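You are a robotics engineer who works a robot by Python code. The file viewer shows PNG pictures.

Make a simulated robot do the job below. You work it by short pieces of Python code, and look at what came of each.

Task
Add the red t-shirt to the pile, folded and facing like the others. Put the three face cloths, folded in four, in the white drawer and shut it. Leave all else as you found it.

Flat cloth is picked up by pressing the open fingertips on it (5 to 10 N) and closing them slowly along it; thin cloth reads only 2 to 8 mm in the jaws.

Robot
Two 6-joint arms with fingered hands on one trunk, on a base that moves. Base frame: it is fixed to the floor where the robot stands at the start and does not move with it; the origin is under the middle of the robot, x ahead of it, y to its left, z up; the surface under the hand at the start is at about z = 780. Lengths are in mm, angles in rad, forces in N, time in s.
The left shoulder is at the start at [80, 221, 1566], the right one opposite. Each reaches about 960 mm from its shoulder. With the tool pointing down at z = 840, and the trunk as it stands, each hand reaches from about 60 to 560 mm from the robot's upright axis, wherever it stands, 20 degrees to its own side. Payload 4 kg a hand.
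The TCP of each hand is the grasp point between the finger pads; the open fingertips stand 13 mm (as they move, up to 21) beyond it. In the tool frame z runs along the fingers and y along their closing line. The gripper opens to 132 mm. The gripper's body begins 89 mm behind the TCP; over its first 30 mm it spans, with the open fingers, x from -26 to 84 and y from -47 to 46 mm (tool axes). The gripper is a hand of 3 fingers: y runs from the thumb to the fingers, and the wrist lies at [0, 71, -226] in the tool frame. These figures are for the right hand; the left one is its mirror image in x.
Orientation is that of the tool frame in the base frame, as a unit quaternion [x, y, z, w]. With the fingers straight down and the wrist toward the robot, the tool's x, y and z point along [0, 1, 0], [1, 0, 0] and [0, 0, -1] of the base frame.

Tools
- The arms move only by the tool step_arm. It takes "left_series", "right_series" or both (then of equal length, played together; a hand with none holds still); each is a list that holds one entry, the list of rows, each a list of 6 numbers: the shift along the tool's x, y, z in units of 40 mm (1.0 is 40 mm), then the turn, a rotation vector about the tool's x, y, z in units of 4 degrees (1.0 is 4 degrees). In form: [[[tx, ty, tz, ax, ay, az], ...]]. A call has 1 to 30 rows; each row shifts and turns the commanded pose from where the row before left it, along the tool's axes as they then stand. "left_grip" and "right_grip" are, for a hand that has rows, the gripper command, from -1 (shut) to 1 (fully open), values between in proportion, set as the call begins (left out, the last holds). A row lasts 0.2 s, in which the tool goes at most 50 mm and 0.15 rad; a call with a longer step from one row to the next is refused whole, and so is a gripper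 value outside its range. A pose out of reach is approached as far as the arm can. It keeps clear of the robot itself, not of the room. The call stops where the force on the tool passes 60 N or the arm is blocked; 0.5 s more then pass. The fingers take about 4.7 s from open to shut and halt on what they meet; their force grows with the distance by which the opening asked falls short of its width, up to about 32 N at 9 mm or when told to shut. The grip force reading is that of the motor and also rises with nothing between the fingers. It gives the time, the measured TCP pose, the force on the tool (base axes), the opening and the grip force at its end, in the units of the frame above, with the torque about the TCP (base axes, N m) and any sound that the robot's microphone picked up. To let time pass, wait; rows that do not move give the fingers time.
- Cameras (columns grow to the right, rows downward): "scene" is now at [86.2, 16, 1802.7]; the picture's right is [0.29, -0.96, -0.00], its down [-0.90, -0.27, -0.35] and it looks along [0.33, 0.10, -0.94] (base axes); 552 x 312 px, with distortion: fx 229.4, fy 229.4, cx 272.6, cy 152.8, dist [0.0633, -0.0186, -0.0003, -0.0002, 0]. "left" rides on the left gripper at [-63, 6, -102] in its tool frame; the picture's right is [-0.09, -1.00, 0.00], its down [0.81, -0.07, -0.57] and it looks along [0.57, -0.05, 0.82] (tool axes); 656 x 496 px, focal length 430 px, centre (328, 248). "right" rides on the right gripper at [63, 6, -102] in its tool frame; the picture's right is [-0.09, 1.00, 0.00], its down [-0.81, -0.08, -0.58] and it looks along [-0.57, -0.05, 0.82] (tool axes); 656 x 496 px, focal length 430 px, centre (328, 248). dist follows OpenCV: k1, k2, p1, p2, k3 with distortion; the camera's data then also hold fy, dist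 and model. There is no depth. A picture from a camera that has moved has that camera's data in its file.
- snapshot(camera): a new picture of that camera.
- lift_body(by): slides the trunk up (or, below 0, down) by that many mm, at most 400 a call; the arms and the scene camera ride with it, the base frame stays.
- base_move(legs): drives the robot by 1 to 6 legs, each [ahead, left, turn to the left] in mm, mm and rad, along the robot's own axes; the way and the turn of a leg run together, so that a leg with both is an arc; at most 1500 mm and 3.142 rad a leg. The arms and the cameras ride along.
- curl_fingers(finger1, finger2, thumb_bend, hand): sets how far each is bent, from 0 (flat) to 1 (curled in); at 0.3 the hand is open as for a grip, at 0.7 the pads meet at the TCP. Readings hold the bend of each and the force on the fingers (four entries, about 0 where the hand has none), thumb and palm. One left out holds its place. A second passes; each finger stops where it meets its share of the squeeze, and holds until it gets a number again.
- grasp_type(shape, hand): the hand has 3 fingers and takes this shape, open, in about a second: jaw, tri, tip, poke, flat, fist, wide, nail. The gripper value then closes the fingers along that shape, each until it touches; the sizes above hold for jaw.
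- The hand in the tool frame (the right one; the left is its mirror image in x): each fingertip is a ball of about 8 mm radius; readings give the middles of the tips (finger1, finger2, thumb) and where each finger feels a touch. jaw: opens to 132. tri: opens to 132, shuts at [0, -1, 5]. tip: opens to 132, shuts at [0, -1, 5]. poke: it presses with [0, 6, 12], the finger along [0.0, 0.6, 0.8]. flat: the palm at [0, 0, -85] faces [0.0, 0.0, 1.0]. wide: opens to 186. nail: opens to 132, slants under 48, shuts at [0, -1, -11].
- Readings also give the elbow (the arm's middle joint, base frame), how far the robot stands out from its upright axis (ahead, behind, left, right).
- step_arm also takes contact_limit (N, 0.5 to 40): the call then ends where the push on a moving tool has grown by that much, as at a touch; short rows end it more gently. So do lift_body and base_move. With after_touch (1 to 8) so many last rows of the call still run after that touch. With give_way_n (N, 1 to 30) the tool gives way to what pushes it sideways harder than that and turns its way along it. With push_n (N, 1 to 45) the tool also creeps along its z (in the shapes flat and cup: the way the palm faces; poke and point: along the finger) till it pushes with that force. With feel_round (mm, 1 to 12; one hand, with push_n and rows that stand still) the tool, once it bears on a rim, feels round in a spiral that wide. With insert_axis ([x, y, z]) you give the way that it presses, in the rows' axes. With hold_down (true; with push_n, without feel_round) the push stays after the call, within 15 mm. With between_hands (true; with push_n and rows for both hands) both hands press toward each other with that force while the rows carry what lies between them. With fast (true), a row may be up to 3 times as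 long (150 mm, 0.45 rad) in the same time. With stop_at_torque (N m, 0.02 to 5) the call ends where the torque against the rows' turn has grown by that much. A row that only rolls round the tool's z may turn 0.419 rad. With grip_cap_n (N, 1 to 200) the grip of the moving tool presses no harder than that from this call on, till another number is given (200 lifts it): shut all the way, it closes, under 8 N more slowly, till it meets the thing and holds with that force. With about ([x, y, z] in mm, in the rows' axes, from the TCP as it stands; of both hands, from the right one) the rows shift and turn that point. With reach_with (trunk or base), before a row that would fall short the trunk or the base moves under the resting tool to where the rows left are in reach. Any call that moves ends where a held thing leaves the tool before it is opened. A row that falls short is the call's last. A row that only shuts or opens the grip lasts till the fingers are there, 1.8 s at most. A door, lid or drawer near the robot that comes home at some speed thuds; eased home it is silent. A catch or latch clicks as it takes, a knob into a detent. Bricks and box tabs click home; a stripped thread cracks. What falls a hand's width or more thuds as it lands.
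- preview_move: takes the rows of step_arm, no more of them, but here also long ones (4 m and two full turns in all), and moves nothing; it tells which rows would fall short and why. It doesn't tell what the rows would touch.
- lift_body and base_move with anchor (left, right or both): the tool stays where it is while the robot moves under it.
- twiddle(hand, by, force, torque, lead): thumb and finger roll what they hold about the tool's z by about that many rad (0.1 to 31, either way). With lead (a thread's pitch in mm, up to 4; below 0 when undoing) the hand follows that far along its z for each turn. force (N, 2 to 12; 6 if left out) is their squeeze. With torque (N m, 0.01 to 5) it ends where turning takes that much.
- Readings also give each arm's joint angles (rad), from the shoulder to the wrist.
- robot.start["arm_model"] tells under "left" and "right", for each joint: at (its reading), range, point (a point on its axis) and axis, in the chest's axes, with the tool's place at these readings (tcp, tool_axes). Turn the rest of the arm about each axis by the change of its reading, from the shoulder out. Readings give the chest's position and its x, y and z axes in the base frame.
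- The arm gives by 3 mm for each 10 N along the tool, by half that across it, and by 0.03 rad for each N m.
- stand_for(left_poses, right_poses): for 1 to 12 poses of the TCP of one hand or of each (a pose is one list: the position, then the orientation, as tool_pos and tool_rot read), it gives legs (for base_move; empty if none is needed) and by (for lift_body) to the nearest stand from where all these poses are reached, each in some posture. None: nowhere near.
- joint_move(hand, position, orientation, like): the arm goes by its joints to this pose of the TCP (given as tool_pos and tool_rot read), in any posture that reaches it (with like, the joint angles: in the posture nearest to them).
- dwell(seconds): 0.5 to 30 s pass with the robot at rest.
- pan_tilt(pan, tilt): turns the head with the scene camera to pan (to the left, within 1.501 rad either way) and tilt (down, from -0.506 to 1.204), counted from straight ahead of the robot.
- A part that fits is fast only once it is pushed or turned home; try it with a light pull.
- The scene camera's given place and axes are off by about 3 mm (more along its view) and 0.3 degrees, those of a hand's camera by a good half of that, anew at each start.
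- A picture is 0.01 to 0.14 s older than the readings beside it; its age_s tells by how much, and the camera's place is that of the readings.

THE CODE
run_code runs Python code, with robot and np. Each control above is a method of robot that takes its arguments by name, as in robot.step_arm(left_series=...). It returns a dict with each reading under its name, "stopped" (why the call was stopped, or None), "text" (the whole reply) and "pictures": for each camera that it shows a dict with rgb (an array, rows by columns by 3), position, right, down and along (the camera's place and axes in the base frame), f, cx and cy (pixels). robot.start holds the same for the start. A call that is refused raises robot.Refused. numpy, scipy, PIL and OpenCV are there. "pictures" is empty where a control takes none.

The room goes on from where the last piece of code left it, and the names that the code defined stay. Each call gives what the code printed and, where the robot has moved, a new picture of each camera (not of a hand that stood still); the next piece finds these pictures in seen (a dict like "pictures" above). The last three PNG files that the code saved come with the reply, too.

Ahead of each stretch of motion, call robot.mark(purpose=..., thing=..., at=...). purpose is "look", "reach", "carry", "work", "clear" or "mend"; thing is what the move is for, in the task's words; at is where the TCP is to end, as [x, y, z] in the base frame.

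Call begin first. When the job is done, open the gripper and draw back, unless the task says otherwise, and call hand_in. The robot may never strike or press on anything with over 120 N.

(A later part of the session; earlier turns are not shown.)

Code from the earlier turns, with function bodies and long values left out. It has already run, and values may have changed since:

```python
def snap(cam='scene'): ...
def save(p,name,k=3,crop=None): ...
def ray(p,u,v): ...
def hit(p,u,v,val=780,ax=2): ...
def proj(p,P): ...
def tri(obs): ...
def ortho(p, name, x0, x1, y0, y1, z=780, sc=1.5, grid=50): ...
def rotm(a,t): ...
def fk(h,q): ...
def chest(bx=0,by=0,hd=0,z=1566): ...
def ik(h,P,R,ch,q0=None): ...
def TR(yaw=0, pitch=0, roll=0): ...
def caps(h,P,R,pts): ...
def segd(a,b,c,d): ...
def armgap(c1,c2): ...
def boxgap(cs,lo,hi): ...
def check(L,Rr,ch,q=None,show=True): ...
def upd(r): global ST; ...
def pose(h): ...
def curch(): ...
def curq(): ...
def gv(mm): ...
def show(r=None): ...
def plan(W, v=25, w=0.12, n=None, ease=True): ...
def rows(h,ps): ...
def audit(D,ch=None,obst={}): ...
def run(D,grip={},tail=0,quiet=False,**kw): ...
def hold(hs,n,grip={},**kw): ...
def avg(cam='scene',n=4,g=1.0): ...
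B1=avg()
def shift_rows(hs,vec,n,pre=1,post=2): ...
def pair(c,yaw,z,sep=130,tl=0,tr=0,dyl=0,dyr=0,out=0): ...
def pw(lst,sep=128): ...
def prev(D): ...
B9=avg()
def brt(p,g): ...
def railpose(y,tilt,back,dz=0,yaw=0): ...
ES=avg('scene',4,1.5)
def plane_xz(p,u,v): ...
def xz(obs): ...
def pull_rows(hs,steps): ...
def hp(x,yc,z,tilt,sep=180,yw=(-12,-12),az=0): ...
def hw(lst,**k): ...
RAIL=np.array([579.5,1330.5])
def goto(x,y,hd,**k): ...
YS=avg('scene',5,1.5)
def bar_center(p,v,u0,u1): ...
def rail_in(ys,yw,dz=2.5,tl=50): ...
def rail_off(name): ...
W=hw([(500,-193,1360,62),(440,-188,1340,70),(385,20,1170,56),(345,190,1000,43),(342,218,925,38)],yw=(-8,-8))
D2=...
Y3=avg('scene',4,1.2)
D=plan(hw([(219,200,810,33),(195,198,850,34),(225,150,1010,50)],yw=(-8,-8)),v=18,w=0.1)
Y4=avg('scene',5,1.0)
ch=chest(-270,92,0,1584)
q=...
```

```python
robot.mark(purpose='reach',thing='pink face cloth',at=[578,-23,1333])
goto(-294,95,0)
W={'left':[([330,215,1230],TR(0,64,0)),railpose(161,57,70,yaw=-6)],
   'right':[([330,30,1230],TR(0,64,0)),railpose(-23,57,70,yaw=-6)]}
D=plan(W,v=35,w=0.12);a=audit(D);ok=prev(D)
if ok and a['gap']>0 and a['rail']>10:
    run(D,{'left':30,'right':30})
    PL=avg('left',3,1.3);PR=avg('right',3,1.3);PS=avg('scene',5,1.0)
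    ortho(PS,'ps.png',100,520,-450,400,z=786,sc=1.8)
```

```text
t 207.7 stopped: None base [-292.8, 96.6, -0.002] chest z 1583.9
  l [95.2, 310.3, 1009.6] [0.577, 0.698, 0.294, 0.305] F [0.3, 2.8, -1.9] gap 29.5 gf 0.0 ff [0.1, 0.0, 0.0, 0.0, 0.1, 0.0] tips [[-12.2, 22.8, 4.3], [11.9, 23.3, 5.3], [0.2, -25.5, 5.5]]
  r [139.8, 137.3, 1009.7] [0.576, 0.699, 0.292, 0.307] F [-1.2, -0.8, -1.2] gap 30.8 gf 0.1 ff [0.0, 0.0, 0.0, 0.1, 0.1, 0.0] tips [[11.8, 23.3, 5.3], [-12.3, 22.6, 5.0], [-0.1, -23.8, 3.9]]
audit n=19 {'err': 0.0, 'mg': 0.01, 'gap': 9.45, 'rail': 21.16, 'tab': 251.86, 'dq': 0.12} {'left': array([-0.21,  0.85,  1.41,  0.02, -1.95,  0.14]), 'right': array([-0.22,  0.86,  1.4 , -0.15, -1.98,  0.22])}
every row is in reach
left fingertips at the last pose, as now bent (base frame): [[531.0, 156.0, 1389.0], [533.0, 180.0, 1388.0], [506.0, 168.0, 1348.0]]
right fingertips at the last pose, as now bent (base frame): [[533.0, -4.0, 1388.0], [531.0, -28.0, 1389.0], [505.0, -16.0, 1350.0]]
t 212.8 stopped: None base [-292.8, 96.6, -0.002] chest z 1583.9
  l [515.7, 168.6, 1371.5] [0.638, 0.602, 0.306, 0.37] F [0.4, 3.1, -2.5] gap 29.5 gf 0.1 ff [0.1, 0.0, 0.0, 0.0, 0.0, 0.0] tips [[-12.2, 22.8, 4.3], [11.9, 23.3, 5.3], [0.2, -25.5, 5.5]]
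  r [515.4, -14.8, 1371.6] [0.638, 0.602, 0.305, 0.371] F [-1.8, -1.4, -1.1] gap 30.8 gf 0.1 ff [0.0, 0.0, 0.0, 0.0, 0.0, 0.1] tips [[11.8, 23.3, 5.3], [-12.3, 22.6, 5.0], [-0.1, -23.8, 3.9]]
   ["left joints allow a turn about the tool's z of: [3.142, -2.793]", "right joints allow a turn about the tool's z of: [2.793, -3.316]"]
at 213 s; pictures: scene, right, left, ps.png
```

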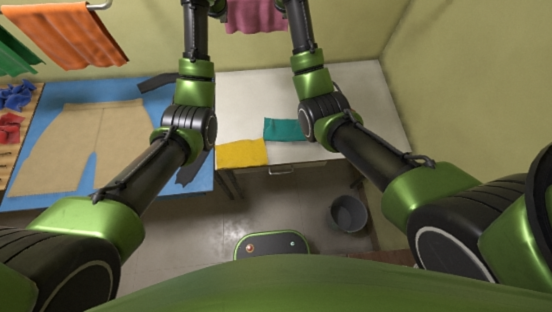

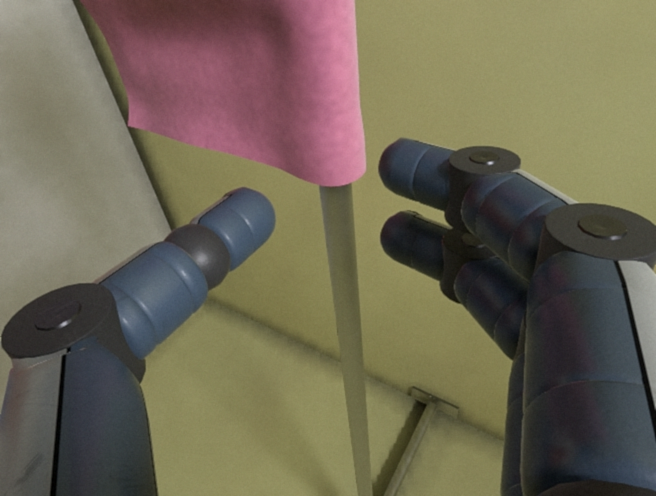

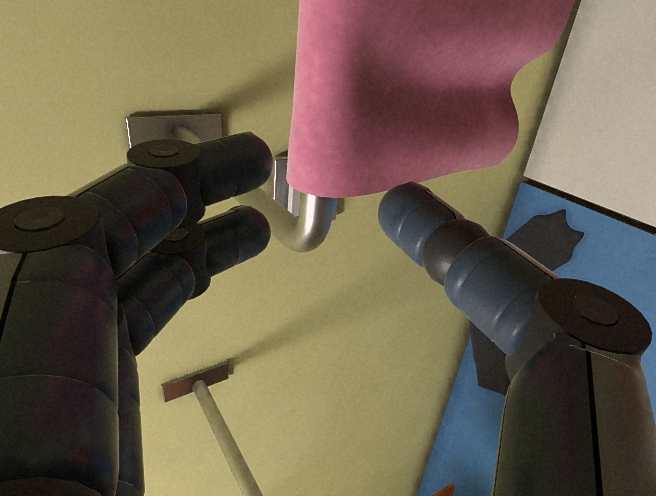

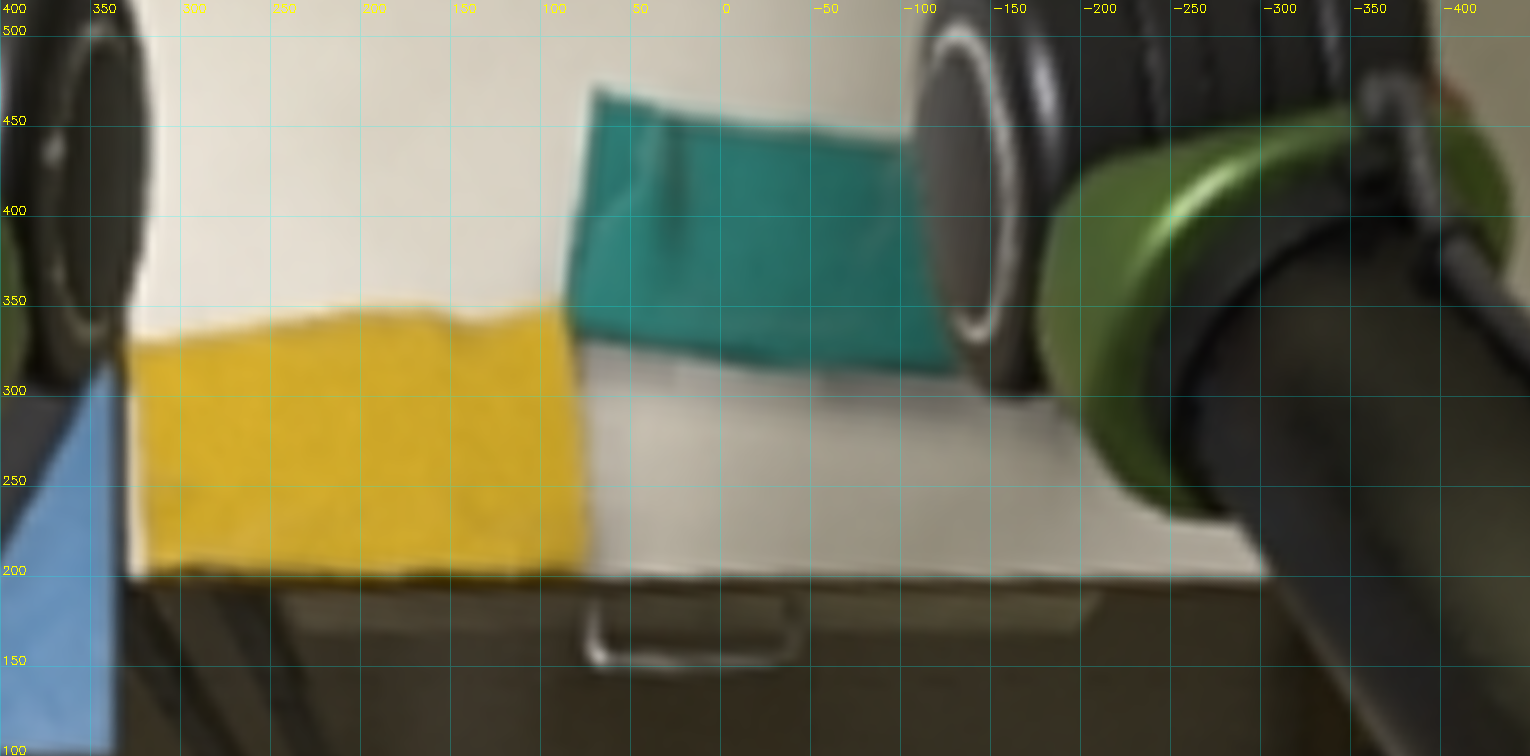

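```python
for nm,p,uv in (('L',PL,(316.5,210)),('R',PR,(337.5,205))):
    o,r=plane_xz(p,*uv);print(nm,'offset of assumed rail from ray',np.cross(r,RAIL-o))
print('pink L',hit(PL,316,197,1339),'pink R',hit(PR,338,186,1339))
rail_in((161,-22),-6,dz=2.5,tl=42.5)
```

```text
L offset of assumed rail from ray -1.7853360535491305
R offset of assumed rail from ray -0.6223538419492058
pink L [ 571.32256346  188.55789051 1339.        ] pink R [ 569.98999991  -44.0152247  1339.        ]
audit n=10 {'err': 0.0, 'mg': 0.01, 'gap': 13.5, 'rail': -28.0, 'tab': 532.22, 'dq': 0.11} {'left': array([-0.19,  1.22,  0.64,  0.07, -1.8 ,  0.14]), 'right': array([-0.18,  1.22,  0.64, -0.09, -1.83,  0.23])}
every row is in reach
left fingertips at the last pose, as now bent (base frame): [[598.0, 149.0, 1348.0], [600.0, 173.0, 1346.0], [564.0, 161.0, 1314.0]]
right fingertips at the last pose, as now bent (base frame): [[600.0, -11.0, 1346.0], [598.0, -34.0, 1348.0], [564.0, -22.0, 1316.0]]
t 216.2 stopped: None base [-292.8, 96.6, -0.002] chest z 1583.9
  l [578.8, 161.5, 1335.2] [0.672, 0.645, 0.222, 0.288] F [0.1, 2.4, -1.7] gap 29.5 gf 0.2 ff [0.0, 0.0, 0.1, 0.1, 0.1, 0.0] tips [[-12.2, 22.8, 4.3], [11.9, 23.3, 5.3], [0.2, -25.5, 5.5]]
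  r [579.1, -22.2, 1334.8] [0.672, 0.645, 0.222, 0.289] F [-1.3, -0.3, 0.0] gap 30.8 gf 0.1 ff [0.0, 0.0, 0.1, 0.0, 0.0, 0.0] tips [[11.8, 23.3, 5.3], [-12.3, 22.6, 5.0], [-0.1, -23.8, 3.9]]
   ["left joints allow a turn about the tool's z of: [3.142, -2.793]", "right joints allow a turn about the tool's z of: [2.793, -3.142]"]
at 216 s; pictures: scene, right, left
```

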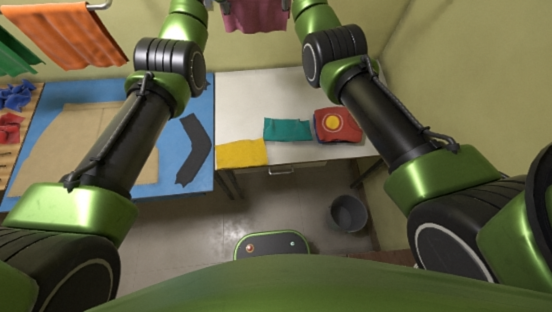

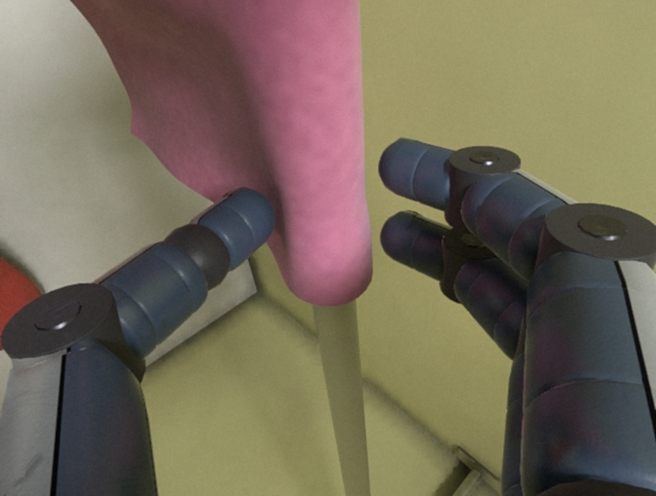

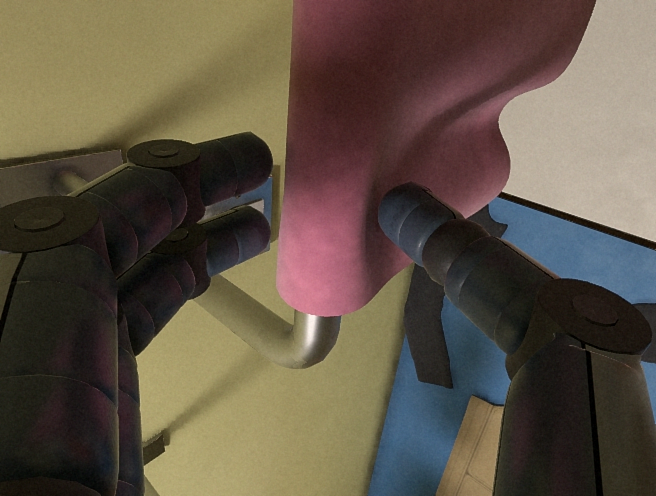

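```python
robot.mark(purpose='work',thing='pink face cloth: pinch it off the rail',at=[554,-19,1357])
def offrows():
    D={}
    for h in('left','right'):
        p,R=pose(h);D[h]=[(p-R[:,2]*s-R[:,1]*min(s,20)*0.12,rotm([0,1,0],-np.radians(max(0,s-20)*0.25))@R) for s in np.cumsum([2,2,2]+[1.3]*16+[2,2,2])]
    return D
assert prev(offrows())
hold(['left','right'],4,{'left':0,'right':0},grip_cap_n=10)
run(offrows(),{'left':0,'right':0},grip_cap_n=10,contact_limit=30)
for z in (1350,1400):
    ch=chest(-293,96,0,z);q=curq()
    Wx=hw([(485,208,915,38),(375,208,805,33)],yw=(-6,-6),sep=183)
    for i in range(2): q=check(Wx['left'][i],Wx['right'][i],ch,q)
```

```text
every row is in reach
left fingertips at the last pose, as now bent (base frame): [[573.0, 152.0, 1371.0], [575.0, 176.0, 1369.0], [541.0, 164.0, 1336.0]]
right fingertips at the last pose, as now bent (base frame): [[575.0, -7.0, 1369.0], [573.0, -31.0, 1371.0], [541.0, -19.0, 1337.0]]
t 218.4 stopped: None base [-292.8, 96.6, -0.002] chest z 1583.9
  l [579.0, 161.3, 1335.0] [0.672, 0.645, 0.223, 0.288] F [0.8, 2.3, -0.7] gap 15.1 gf 10.1 ff [0.1, 0.0, 0.1, 0.1, 0.0, 0.0] tips [[-11.9, 17.2, 6.5], [12.8, 16.6, 7.1], [0.7, -20.0, 5.2]]
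  r [579.5, -21.7, 1335.2] [0.672, 0.645, 0.222, 0.289] F [0.2, -0.7, 1.9] gap 16.6 gf 10.2 ff [0.0, 0.1, 0.0, 0.0, 0.0, 0.0] tips [[11.6, 15.4, 5.3], [-11.8, 17.4, 5.5], [-0.5, -20.2, 3.8]]
   ["left joints allow a turn about the tool's z of: [3.142, -2.793]", "right joints allow a turn about the tool's z of: [2.793, -3.142]"]
t 224.0 stopped: None base [-292.8, 96.6, -0.002] chest z 1583.9
  l [554.6, 164.4, 1357.6] [0.665, 0.637, 0.238, 0.307] F [0.1, 2.4, -2.1] gap 10.6 gf 10.2 ff [0.0, 0.0, 0.0, 0.1, 0.0, 0.1] tips [[-12.4, 8.9, 3.7], [11.3, 8.3, 3.9], [0.1, -10.0, 1.4]]
  r [554.2, -18.5, 1356.6] [0.665, 0.638, 0.237, 0.307] F [-1.2, -0.6, -1.1] gap 10.6 gf 9.1 ff [0.0, 0.0, 0.1, 0.0, 0.1, 0.0] tips [[12.4, 7.7, 3.9], [-11.8, 8.0, 3.7], [0.4, -12.1, 2.3]]
   ["left joints allow a turn about the tool's z of: [3.142, -2.793]", "right joints allow a turn about the tool's z of: [2.793, -3.142]"]
l [485. 300. 915.] q [ 0.01  0.71  1.09  0.08 -1.85 -0.06] err 0 mg 0.16 elb [  61.  320. 1092.] wr [ 403.  323. 1135.] rail 145 tab 140
r [485. 116. 915.] q [-0.41  0.95  0.65 -0.06 -1.67  0.47] err 0 mg 0.34 elb [  88.    5. 1164.] wr [ 403.  140. 1135.] rail 116 tab 140
   gap 14
l [375. 300. 805.] q [ 0.01  0.4   1.31  0.08 -1.84 -0.06] err 0 mg 0.17 elb [ -32.  319. 1020.] wr [ 312.  323. 1032.] rail 263 tab 33
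r [375. 116. 805.] q [-0.47  0.61  0.98 -0.01 -1.73  0.53] err 0 mg 0.27 elb [   6.  -14. 1065.] wr [ 312.  140. 1032.] rail 245 tab 33
   gap 14
l [485. 300. 915.] q [ 0.01  0.7   0.97  0.08 -1.71 -0.07] err 0 mg 0.30 elb [  58.  320. 1139.] wr [ 403.  323. 1135.] rail 145 tab 140
r [485. 116. 915.] q [-0.41  1.07  0.25 -0.06 -1.39  0.48] err 0 mg 0.22 elb [ 106.   13. 1255.] wr [ 403.  140. 1135.] rail 116 tab 140
   gap 14
l [375. 300. 805.] q [ 0.01  0.41  1.16  0.08 -1.69 -0.07] err 0 mg 0.31 elb [ -30.  319. 1071.] wr [ 312.  323. 1032.] rail 263 tab 33
r [375. 116. 805.] q [-0.47  0.65  0.76 -0.01 -1.56  0.53] err 0 mg 0.45 elb [  16.   -9. 1125.] wr [ 312.  140. 1032.] rail 245 tab 33
   gap 14
at 224 s; pictures: scene, right, left
```

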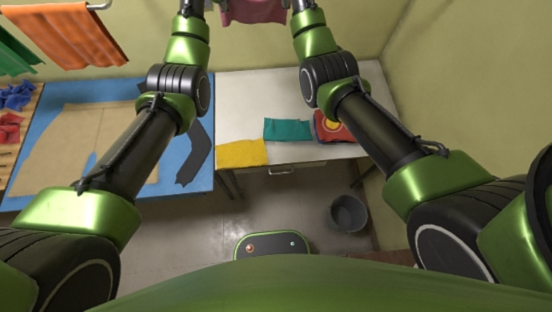

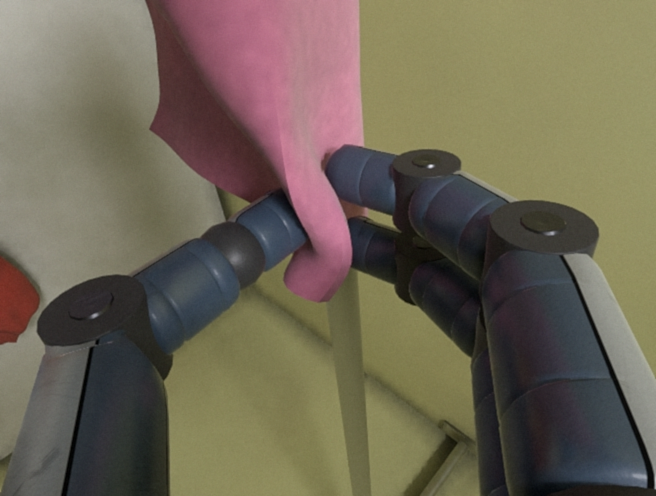

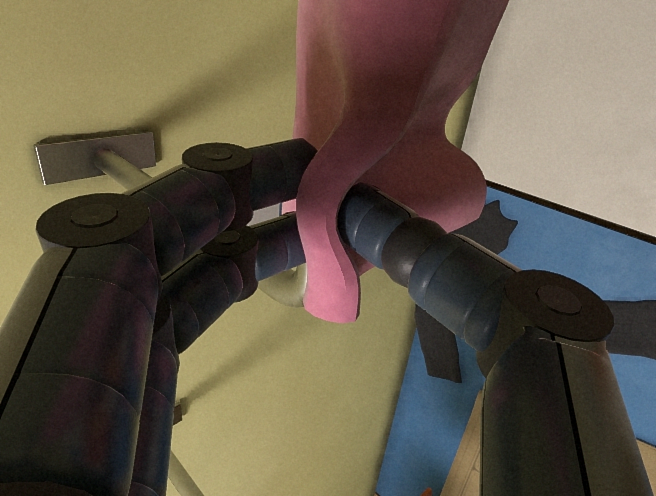

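```python
robot.mark(purpose='carry',thing='pink face cloth to the table',at=[390,114,805])
K=dict(yw=(-6,-6),sep=183)
D=plan(hw([(500,78,1362,59),(440,90,1335,66)],**K),v=24,w=0.1);assert prev(D)
run(D,{'left':0,'right':0},grip_cap_n=22,quiet=True)
r=upd(robot.lift_body(by=-245))
D=plan(hw([(480,180,1000,48),(500,205,925,38)],**K),v=26,w=0.1);a=audit(D);assert prev(D)
run(D)
K3=avg('scene',4,1.2);K3L=avg('left',2,1.3);K3R=avg('right',2,1.3)
save(K3,'k3.png',9,(170,60,330,190))
```

```text
every row is in reach
left fingertips at the last pose, as now bent (base frame): [[446.0, 169.0, 1341.0], [448.0, 193.0, 1339.0], [437.0, 182.0, 1324.0]]
right fingertips at the last pose, as now bent (base frame): [[449.0, 10.0, 1340.0], [446.0, -14.0, 1341.0], [438.0, -2.0, 1323.0]]
audit n=11 {'err': 0.0, 'mg': 0.05, 'gap': 13.5, 'rail': 97.86, 'tab': 150.02, 'dq': 0.17} {'left': array([ 0.01,  0.78,  1.04,  0.08, -1.86, -0.05]), 'right': array([-0.39,  1.03,  0.56, -0.06, -1.65,  0.46])}
every row is in reach
left fingertips at the last pose, as now bent (base frame): [[509.0, 284.0, 928.0], [509.0, 308.0, 924.0], [494.0, 297.0, 919.0]]
right fingertips at the last pose, as now bent (base frame): [[510.0, 126.0, 925.0], [509.0, 102.0, 927.0], [493.0, 114.0, 916.0]]
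t 234.2 stopped: None base [-292.8, 96.6, -0.002] chest z 1339.2
  l [501.3, 296.0, 924.5] [0.679, 0.657, 0.197, 0.263] F [0.1, 2.3, -1.4] gap 9.7 gf 22.5 ff [0.1, 0.1, 0.1, 0.0, 0.1, 0.0] tips [[-11.6, 8.1, 3.5], [11.9, 7.1, 4.8], [-0.1, -9.8, 0.5]]
  r [500.4, 113.8, 924.6] [0.68, 0.656, 0.195, 0.263] F [-0.9, -0.2, 0.4] gap 9.2 gf 21.7 ff [0.0, 0.1, 0.1, 0.0, 0.1, 0.0] tips [[12.2, 7.3, 3.6], [-12.1, 6.7, 4.4], [-0.2, -11.6, 2.0]]
   ["left joints allow a turn about the tool's z of: [2.967, -3.142]", "right joints allow a turn about the tool's z of: [2.443, -0.698]"]
at 234 s; pictures: scene, right, left, k3.png
```

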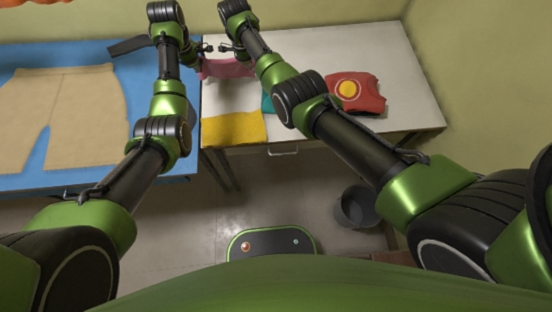

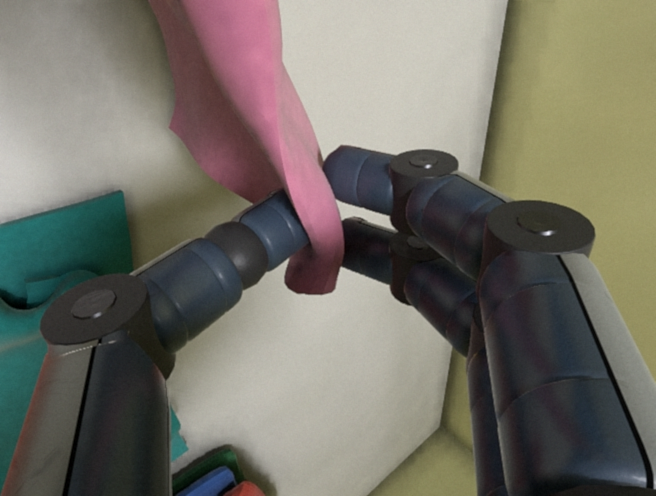

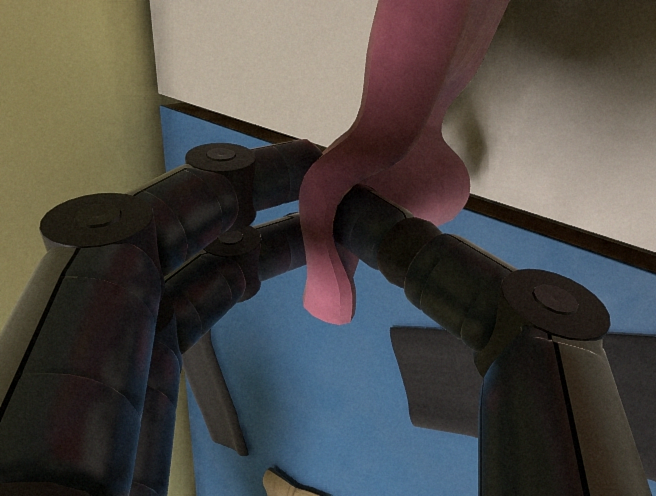

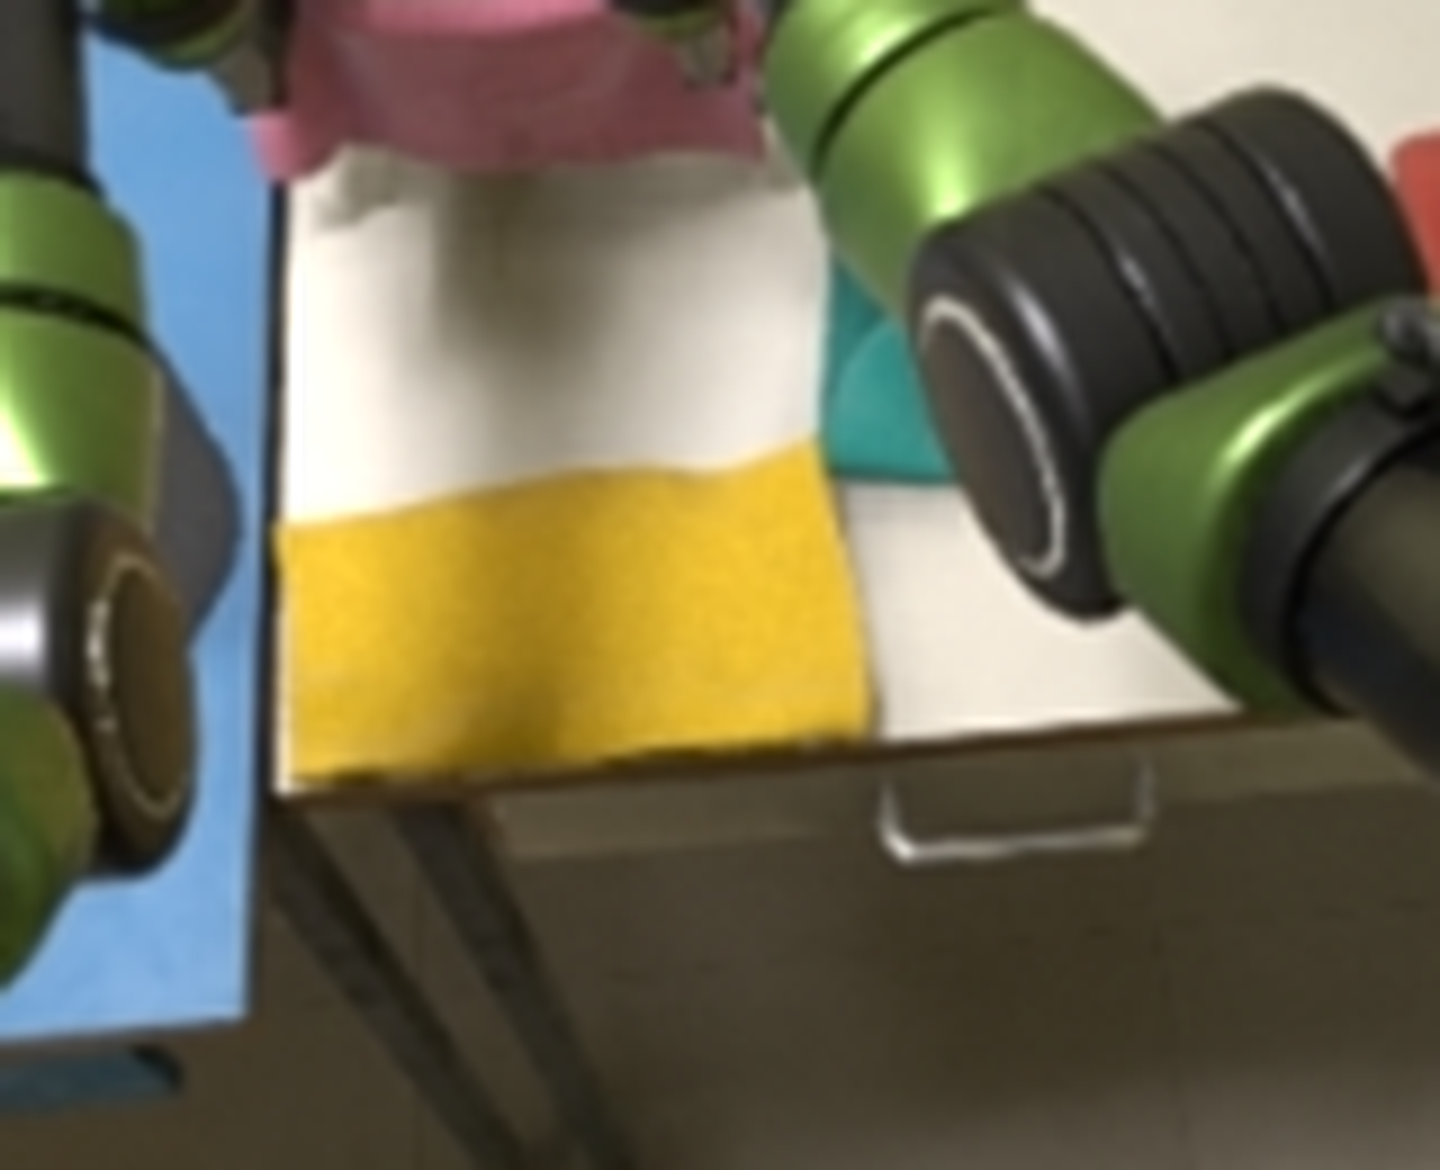

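```python
D=plan(hw([(512,203,900,38),(480,202,889,37),(440,202,866,35),(408,202,834,34),(388,202,806,33)],**K),v=11,w=0.1)
assert prev(D)
run(D,quiet=True)
robot.mark(purpose='clear',thing='pink face cloth',at=[340,110,885])
D=plan(hw([(381,202,812,33),(357,202,850,34),(335,202,890,38)],**K),v=16,w=0.1)
for h in D: D[h]=[pose(h)]*2+D[h]
assert prev(D)
run(D,{'left':40,'right':40})
K4=avg('scene',5,1.0);ortho(K4,'k4.png',100,560,-450,400,z=786,sc=1.8)
save(brt(K4,1.9),'k5.png',9,(200,120,370,180))
```

```text
right hand would fall short: row 3 (row 3: the arm is stretched; short by 7.0 mm and 0.0 rad; another posture of the arm reaches the last pose; with reach_with the robot looks for a place from which the rows are in reach)
left fingertips at the last pose, as now bent (base frame): [[396.0, 282.0, 807.0], [397.0, 306.0, 805.0], [381.0, 294.0, 800.0]]
right fingertips at the last pose, as now bent (base frame): [[397.0, 122.0, 805.0], [396.0, 98.0, 807.0], [380.0, 111.0, 797.0]]
Traceback (most recent call last):
  File "code67", line 3, in <module>
    assert prev(D)
           ~~~~^^^
AssertionError
at 234 s; pictures: scene
```

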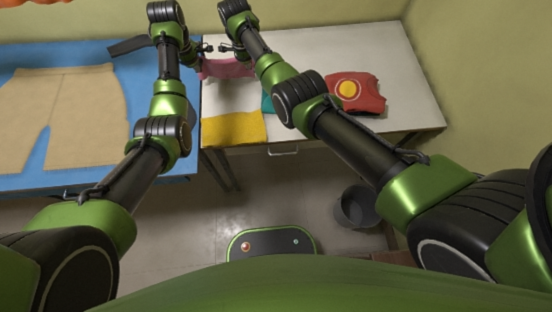

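```python
D=plan(hw([(508,203,900,43),(478,202,889,40),(440,202,866,36),(408,202,834,34),(388,202,806,33)],**K),v=11,w=0.06)
assert prev(D)
run(D,quiet=True)
robot.mark(purpose='clear',thing='pink face cloth',at=[340,110,885])
D=plan(hw([(381,202,812,33),(357,202,850,34),(335,202,890,38)],**K),v=16,w=0.1)
for h in D: D[h]=[pose(h)]*2+D[h]
assert prev(D)
run(D,{'left':40,'right':40})
K4=avg('scene',5,1.0);ortho(K4,'k4.png',100,560,-450,400,z=786,sc=1.8)
save(brt(K4,1.9),'k5.png',9,(200,120,370,180))
```

```text
every row is in reach
left fingertips at the last pose, as now bent (base frame): [[396.0, 282.0, 807.0], [397.0, 306.0, 805.0], [381.0, 294.0, 799.0]]
right fingertips at the last pose, as now bent (base frame): [[397.0, 122.0, 805.0], [396.0, 99.0, 807.0], [380.0, 111.0, 797.0]]
left hand would fall short: row 8, 9, 11 (row 8: joint 5 at its end (1 is at the shoulder); short by 9.0 mm and 0.0 rad; the last pose is in reach with the trunk moved by 50.0 mm; with reach_with the robot looks for a place from which the rows are in reach)
left fingertips at the last pose, as now bent (base frame): [[343.0, 282.0, 892.0], [343.0, 305.0, 890.0], [328.0, 294.0, 883.0]]
right fingertips at the last pose, as now bent (base frame): [[344.0, 122.0, 890.0], [343.0, 99.0, 892.0], [327.0, 111.0, 881.0]]
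Traceback (most recent call last):
  File "code68", line 8, in <module>
    assert prev(D)
           ~~~~^^^
AssertionError
at 239 s; pictures: scene, right, left
```

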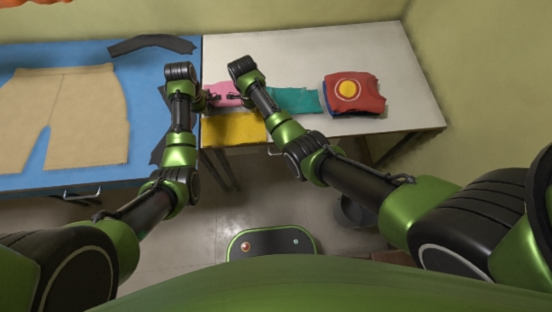

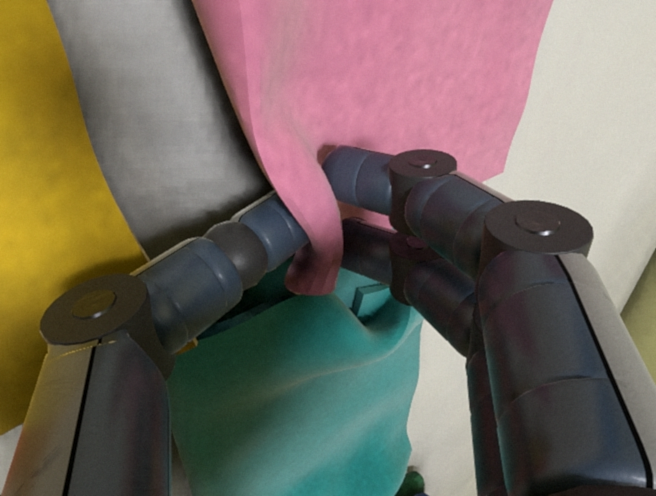

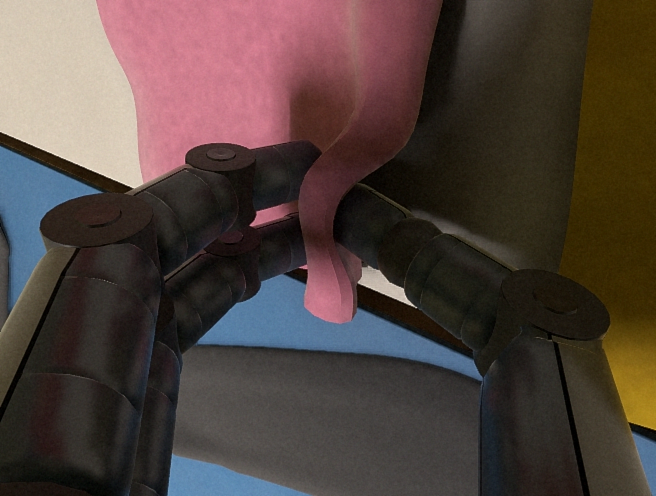

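```python
D=plan(hw([(381,202,812,34),(355,202,848,43),(315,200,880,54)],**K),v=16,w=0.1)
for h in D: D[h]=[pose(h)]*2+D[h]
assert prev(D)
run(D,{'left':40,'right':40})
K4=avg('scene',5,1.0);ortho(K4,'k4.png',100,560,-450,400,z=786,sc=1.8)
save(brt(K4,1.9),'k5.png',9,(200,120,370,180))
save(brt(B1,1.6),'b1h.png',14,(235,200,305,230))
```

```text
every row is in reach
left fingertips at the last pose, as now bent (base frame): [[321.0, 279.0, 885.0], [323.0, 303.0, 882.0], [310.0, 292.0, 872.0]]
right fingertips at the last pose, as now bent (base frame): [[324.0, 121.0, 882.0], [321.0, 97.0, 884.0], [310.0, 109.0, 869.0]]
t 242.7 stopped: None base [-292.8, 96.6, -0.002] chest z 1339.2
  l [314.1, 291.9, 880.1] [0.647, 0.612, 0.286, 0.354] F [0.6, 3.0, -2.5] gap 40.5 gf 0.1 ff [0.0, 0.0, 0.0, 0.0, 0.0, 0.0] tips [[-12.0, 28.1, 5.2], [11.6, 27.9, 5.4], [-0.5, -28.4, 4.1]]
  r [314.8, 108.7, 880.3] [0.646, 0.614, 0.284, 0.354] F [-1.7, -1.3, -1.2] gap 40.7 gf 0.0 ff [0.0, 0.0, 0.0, 0.0, 0.0, 0.0] tips [[11.9, 28.0, 5.0], [-11.9, 28.2, 4.4], [-0.2, -28.7, 4.8]]
   ["left joints allow a turn about the tool's z of: [2.967, -3.142]", "right joints allow a turn about the tool's z of: [2.094, -3.665]"]
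at 243 s; pictures: scene, right, left, k4.png, k5.png, b1h.png
```

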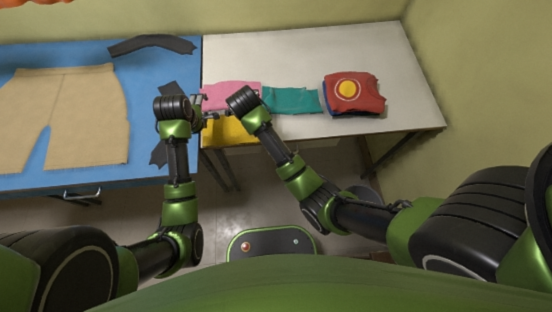

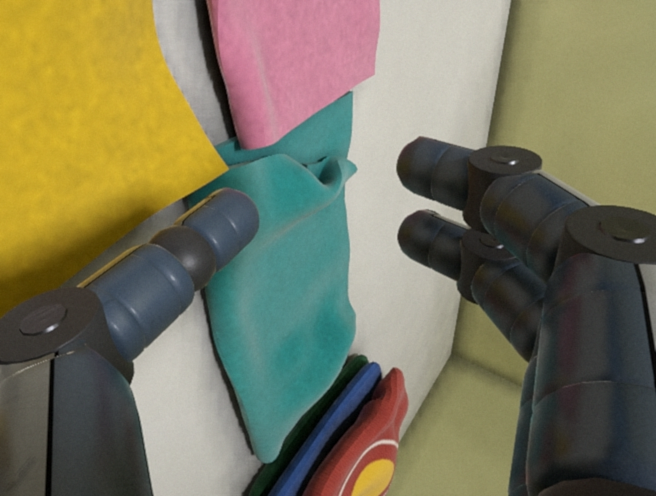

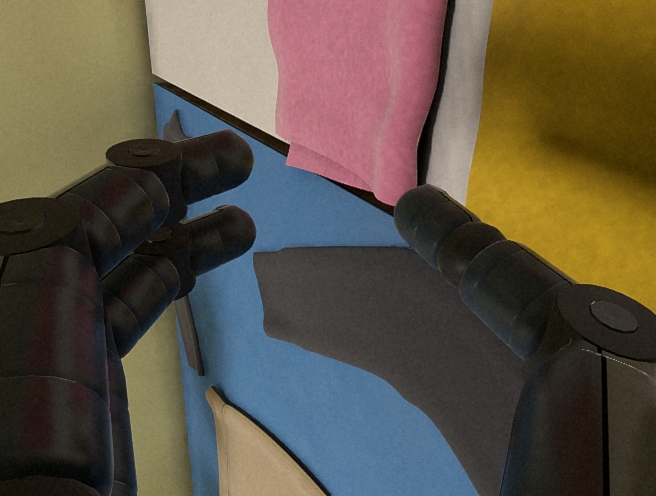

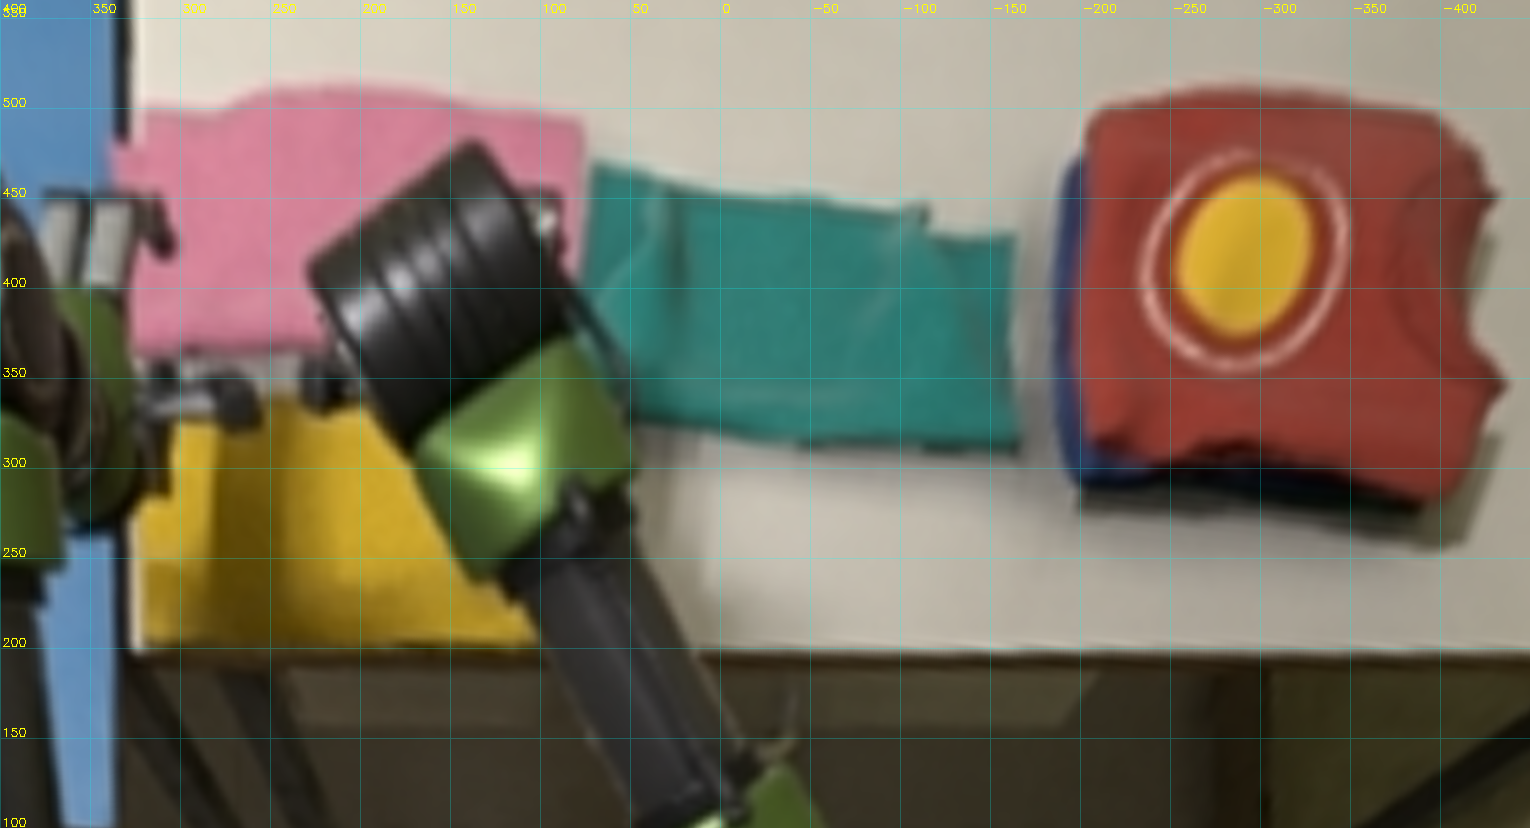

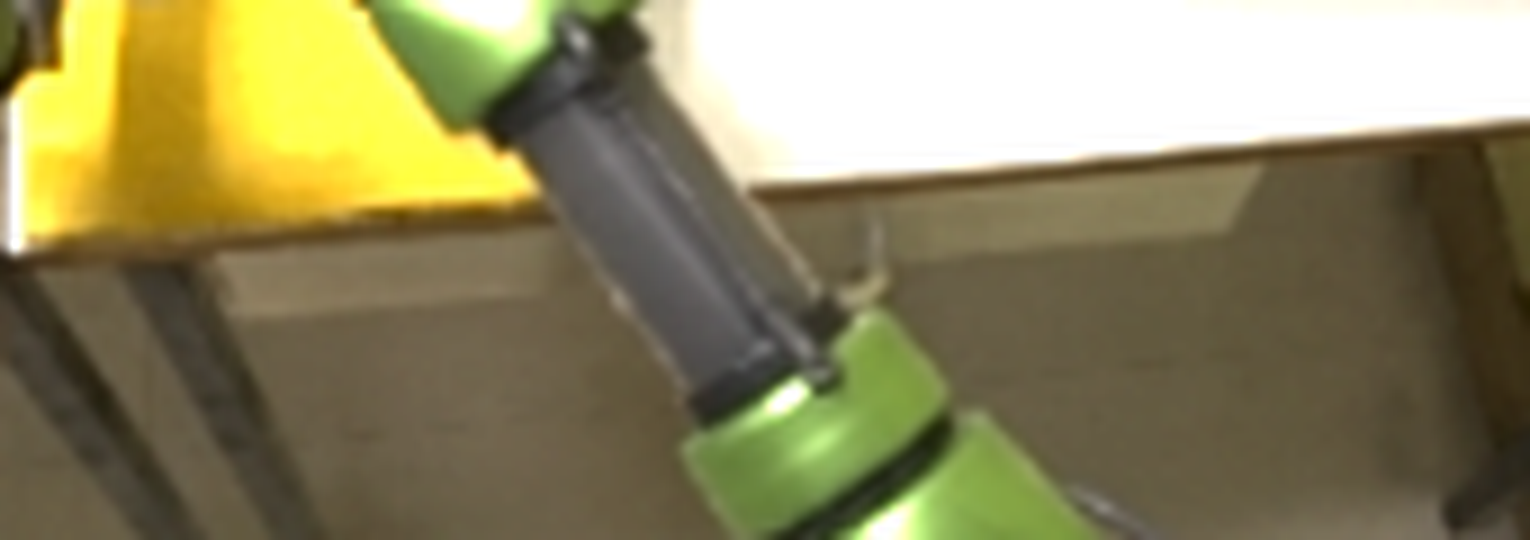

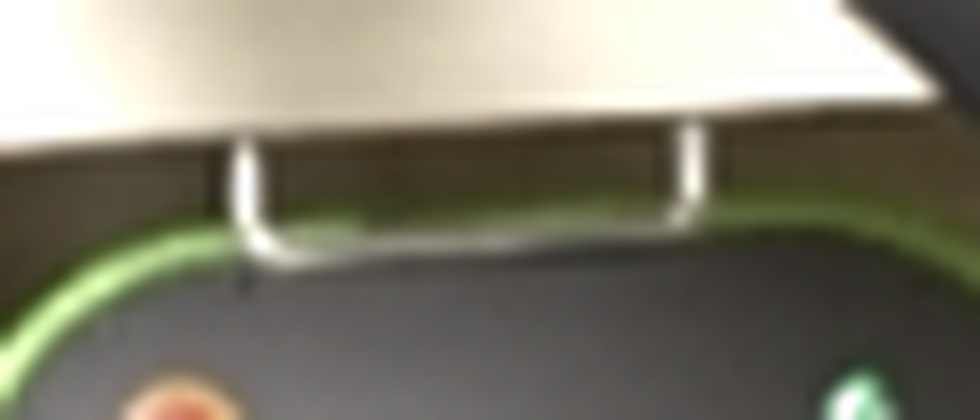

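```python
print('bar',xz([(B1,235+480/14,200+245/14),(K3,170+1020/9,60+846/9),(YS,180+625/7,100+620/7)]))
HB=xz([(B1,235+480/14,200+245/14),(K3,170+1020/9,60+846/9),(YS,180+625/7,100+620/7)])[0]
print('posts',hit(B1,235+245/14,200+180/14,HB[1]),hit(B1,235+692/14,200+160/14,HB[1]))
print('post root',hit(K3,170+890/9,60+778/9,HB[1]),hit(K3,170+1145/9,60+765/9,HB[1]))
for x in (212,220):
    print('front bottom L',hit(K4,200+235/9,120+318/9,x,0),'R',hit(K4,200+1232/9,120+232/9,x,0),'table lower edge',hit(K4,200+1000/9,120+182/9,203,0))
```

```text
bar (array([176. , 702.2]), [0.9, 0.9, -1.8])
posts [197.10588122  68.08080245 702.2       ] [196.12031072 -53.17914445 702.2       ]
post root [217.6582977  64.5047706 702.2      ] [212.54635492 -55.71397062 702.2       ]
front bottom L [212.         252.07804255 661.20693786] R [ 212.         -238.14828808  656.19184614] table lower edge [ 203.         -106.01795787  753.63963349]
front bottom L [220.         255.19033881 643.47885556] R [ 220.         -244.50210489  638.36692402] table lower edge [ 203.         -106.01795787  753.63963349]
at 243 s; pictures: none, as the robot has not moved
```

```python
print('white thing',[hit(YS,180+1482/7,100+1145/7,z).round() for z in(790,900,1000)],[hit(YS,180+1610/7,100+1056/7,z).round() for z in(790,900,1000)])
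print('chest top corner',[hit(YS,180+1225/7,100+1088/7,z).round() for z in(700,780,850)],[hit(YS,180+1600/7,100+935/7,z).round() for z in(700,780,850)])
def hpose(x,tilt,back=0,y=7,z=702,yaw=0):
    R=rotm([0,0,1],np.radians(yaw))@TR(0,tilt);return np.array([x,y,z],float)-R[:,2]*(back+5),R
ch=curch();q=curq()
for x,tl,b in((176,68,60),(176,65,-6),(100,55,-6),(20,42,-6),(-40,35,-6)):
    q.update(check(None,hpose(x,tl,b),ch,q))
W={'right':[([190,50,860],TR(0,62)),([95,15,790],TR(0,66)),hpose(176,68,60),hpose(176,65,-6),hpose(100,55,-6),hpose(20,42,-6),hpose(-40,35,-6)]}
prev(plan(W,v=35))
```

```text
white thing [array([-300., -338.,  790.]), array([-281., -291.,  900.]), array([-263., -249., 1000.])] [array([-285., -432.,  790.]), array([-267., -376.,  900.]), array([-250., -324., 1000.])]
chest top corner [array([-237., -243.,  700.]), array([-228., -219.,  780.]), array([-220., -198.,  850.])] [array([-237., -514.,  700.]), array([-228., -470.,  780.]), array([-220., -432.,  850.])]
r [116.   7. 726.] q [-0.73 -0.45  1.81 -0.37 -1.01  0.87] err 0 mg 0.70 elb [-311. -209.  985.] wr [-67.   7. 876.] rail 618 tab 98
r [177.   7. 702.] q [-0.54 -0.29  1.65 -0.26 -1.    0.65] err 0 mg 0.86 elb [-277. -162.  970.] wr [  2.   7. 861.] rail 598 tab 35
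r [101.   7. 701.] q [-0.65 -0.41  1.82 -0.17 -1.21  0.7 ] err 0 mg 0.74 elb [-307. -194.  981.] wr [-43.   7. 889.] rail 625 tab 106
r [ 21.   7. 701.] q [-0.76 -0.5   1.96 -0.02 -1.43  0.76] err 0 mg 0.57 elb [-321. -225.  992.] wr [-78.   7. 916.] rail 643 tab 177
r [-39.   7. 701.] q [-0.9  -0.56  2.02  0.07 -1.51  0.89] err 0 mg 0.49 elb [-320. -256. 1002.] wr [-111.    7.  927.] rail 670 tab 232
every row is in reach
right fingertips at the last pose, as now bent (base frame): [[-13.0, 20.0, 711.0], [-13.0, -4.0, 711.0], [-60.0, 9.0, 679.0]]
at 243 s; pictures: scene
```

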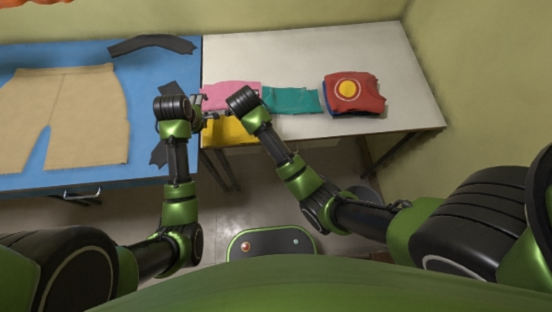

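```python
robot.mark(purpose='reach',thing='white drawer handle',at=[177,7,702])
W={'right':[([190,50,862],TR(0,62)),([100,15,795],TR(0,66)),hpose(176,68,60)],
   'left':[([280,280,880],TR(-20,35)),([240,240,870],TR(-60,15)),([215,205,860],TR(-85,5))]}
D=plan(W,v=26,w=0.11);a=audit(D);ok=prev(D)
assert ok and a['gap']>5
run(D,{'right':40,'left':50})
HR=avg('right',3,1.5);save(HR,'hr.png',2)
```

```text
short left 4 [288. 284. 880.] [-0.1   0.13  1.91 -0.16 -2.01 -0.19] 6
  short left 5 [282. 281. 880.] [-0.13  0.12  1.91 -0.22 -2.01 -0.23] 16
  short left 6 [277. 278. 880.] [-0.15  0.12  1.91 -0.27 -2.01 -0.31] 24
  short left 7 [271. 274. 879.] [-0.16  0.11  1.91 -0.32 -2.01 -0.42] 28
  short left 8 [266. 269. 878.] [-0.18  0.11  1.9  -0.37 -2.01 -0.52] 33
  short left 9 [260. 264. 877.] [-0.2   0.11  1.9  -0.43 -2.01 -0.63] 36
  short left 10 [255. 258. 875.] [-0.22  0.12  1.89 -0.48 -2.01 -0.73] 38
  short left 11 [249. 251. 873.] [-0.25  0.12  1.87 -0.54 -2.01 -0.83] 40
  short left 12 [244. 245. 871.] [-0.27  0.13  1.86 -0.59 -2.01 -0.93] 41
  short left 13 [238. 238. 869.] [-0.3   0.14  1.85 -0.64 -2.01 -1.03] 40
  short left 14 [233. 231. 867.] [-0.32  0.15  1.84 -0.67 -2.01 -1.13] 37
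  short left 15 [227. 223. 865.] [-0.35  0.16  1.82 -0.7  -2.01 -1.23] 34
  short left 16 [221. 215. 863.] [-0.37  0.17  1.81 -0.72 -2.01 -1.32] 30
  short left 17 [217. 208. 861.] [-0.39  0.18  1.79 -0.74 -2.01 -1.38] 27
  short left 18 [215. 205. 860.] [-0.4   0.18  1.79 -0.75 -2.01 -1.41] 26
audit n=19 {'err': 40.78, 'mg': 0.0, 'gap': 17.24, 'rail': 332.87, 'tab': 81.98, 'dq': 0.11} {'left': array([-0.4 ,  0.18,  1.79, -0.75, -2.01, -1.41]), 'right': array([-0.73, -0.45,  1.81, -0.37, -1.01,  0.87])}
left hand would fall short: row 5, 6, 7, 8, 9, 10, 11, 12, 13 (row 5: joint 5 at its end (1 is at the shoulder); short by 3.0 mm and 0.035 rad; no clear posture reaches the last pose from here; it does with the base -71.0 mm ahead and -71.0 to the left; it does with the tool turned by [-0.332, -0.401, -0.035] rad about the base axes; with reach_with the robot looks for a place from which the rows are in reach)
left fingertips at the last pose, as now bent (base frame): [[207.0, 176.0, 854.0], [231.0, 178.0, 856.0], [213.0, 234.0, 855.0]]
right fingertips at the last pose, as now bent (base frame): [[132.0, 20.0, 749.0], [132.0, -4.0, 749.0], [110.0, 8.0, 697.0]]
Traceback (most recent call last):
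  File "code72", line 6, in <module>
    assert ok and a['gap']>5
           ^^^^^^^^^^^^^^^^^
AssertionError
at 243 s; pictures: scene
```

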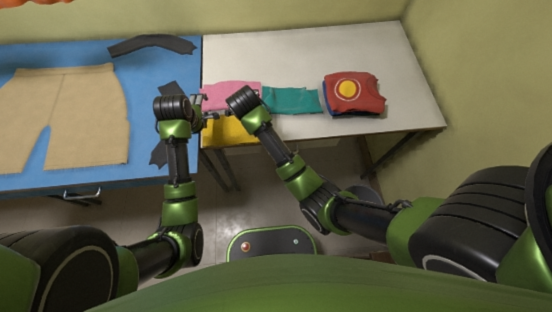

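```python
W={'right':[([190,50,862],TR(0,62)),([100,15,795],TR(0,66)),hpose(176,68,60)],
   'left':[([285,285,878],TR(30,42)),([245,245,868],TR(70,18)),([218,205,858],TR(90,0))]}
D=plan(W,v=26,w=0.11);a=audit(D);ok=prev(D)
assert ok and a['gap']>5
run(D,{'right':40,'left':50})
HR=avg('right',3,1.5);save(HR,'hr.png',2)
```

```text
audit n=19 {'err': 0.0, 'mg': 0.06, 'gap': 17.46, 'rail': 310.86, 'tab': 82.03, 'dq': 0.12} {'left': array([-0.09,  0.19,  1.8 ,  0.72, -1.83,  1.92]), 'right': array([-0.73, -0.45,  1.81, -0.37, -1.01,  0.87])}
every row is in reach
left fingertips at the last pose, as now bent (base frame): [[231.0, 233.0, 852.0], [207.0, 232.0, 852.0], [219.0, 175.0, 853.0]]
right fingertips at the last pose, as now bent (base frame): [[132.0, 20.0, 749.0], [132.0, -4.0, 749.0], [109.0, 9.0, 696.0]]
t 247.8 stopped: None base [-292.8, 96.6, -0.002] chest z 1339.2
  l [218.6, 204.4, 857.5] [0.0, 1.0, 0.001, 0.001] F [0.3, 0.4, 0.7] gap 49.9 gf 0.0 ff [0.0, 0.0, 0.1, 0.0, 0.1, 0.0] tips [[-11.9, 32.4, 5.1], [12.4, 32.3, 5.3], [-0.4, -34.0, 4.4]]
  r [116.1, 8.0, 724.7] [0.587, 0.584, 0.395, 0.397] F [-2.0, -1.2, -2.2] gap 40.7 gf 0.0 ff [0.0, 0.1, 0.0, 0.0, 0.0, 0.0] tips [[11.9, 28.0, 5.0], [-11.9, 28.2, 4.4], [-0.2, -28.7, 4.8]]
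   ["left joints allow a turn about the tool's z of: [0.175, -1.047]", "right joints allow a turn about the tool's z of: [1.047, -3.84]"]
at 248 s; pictures: scene, right, left, hr.png
```

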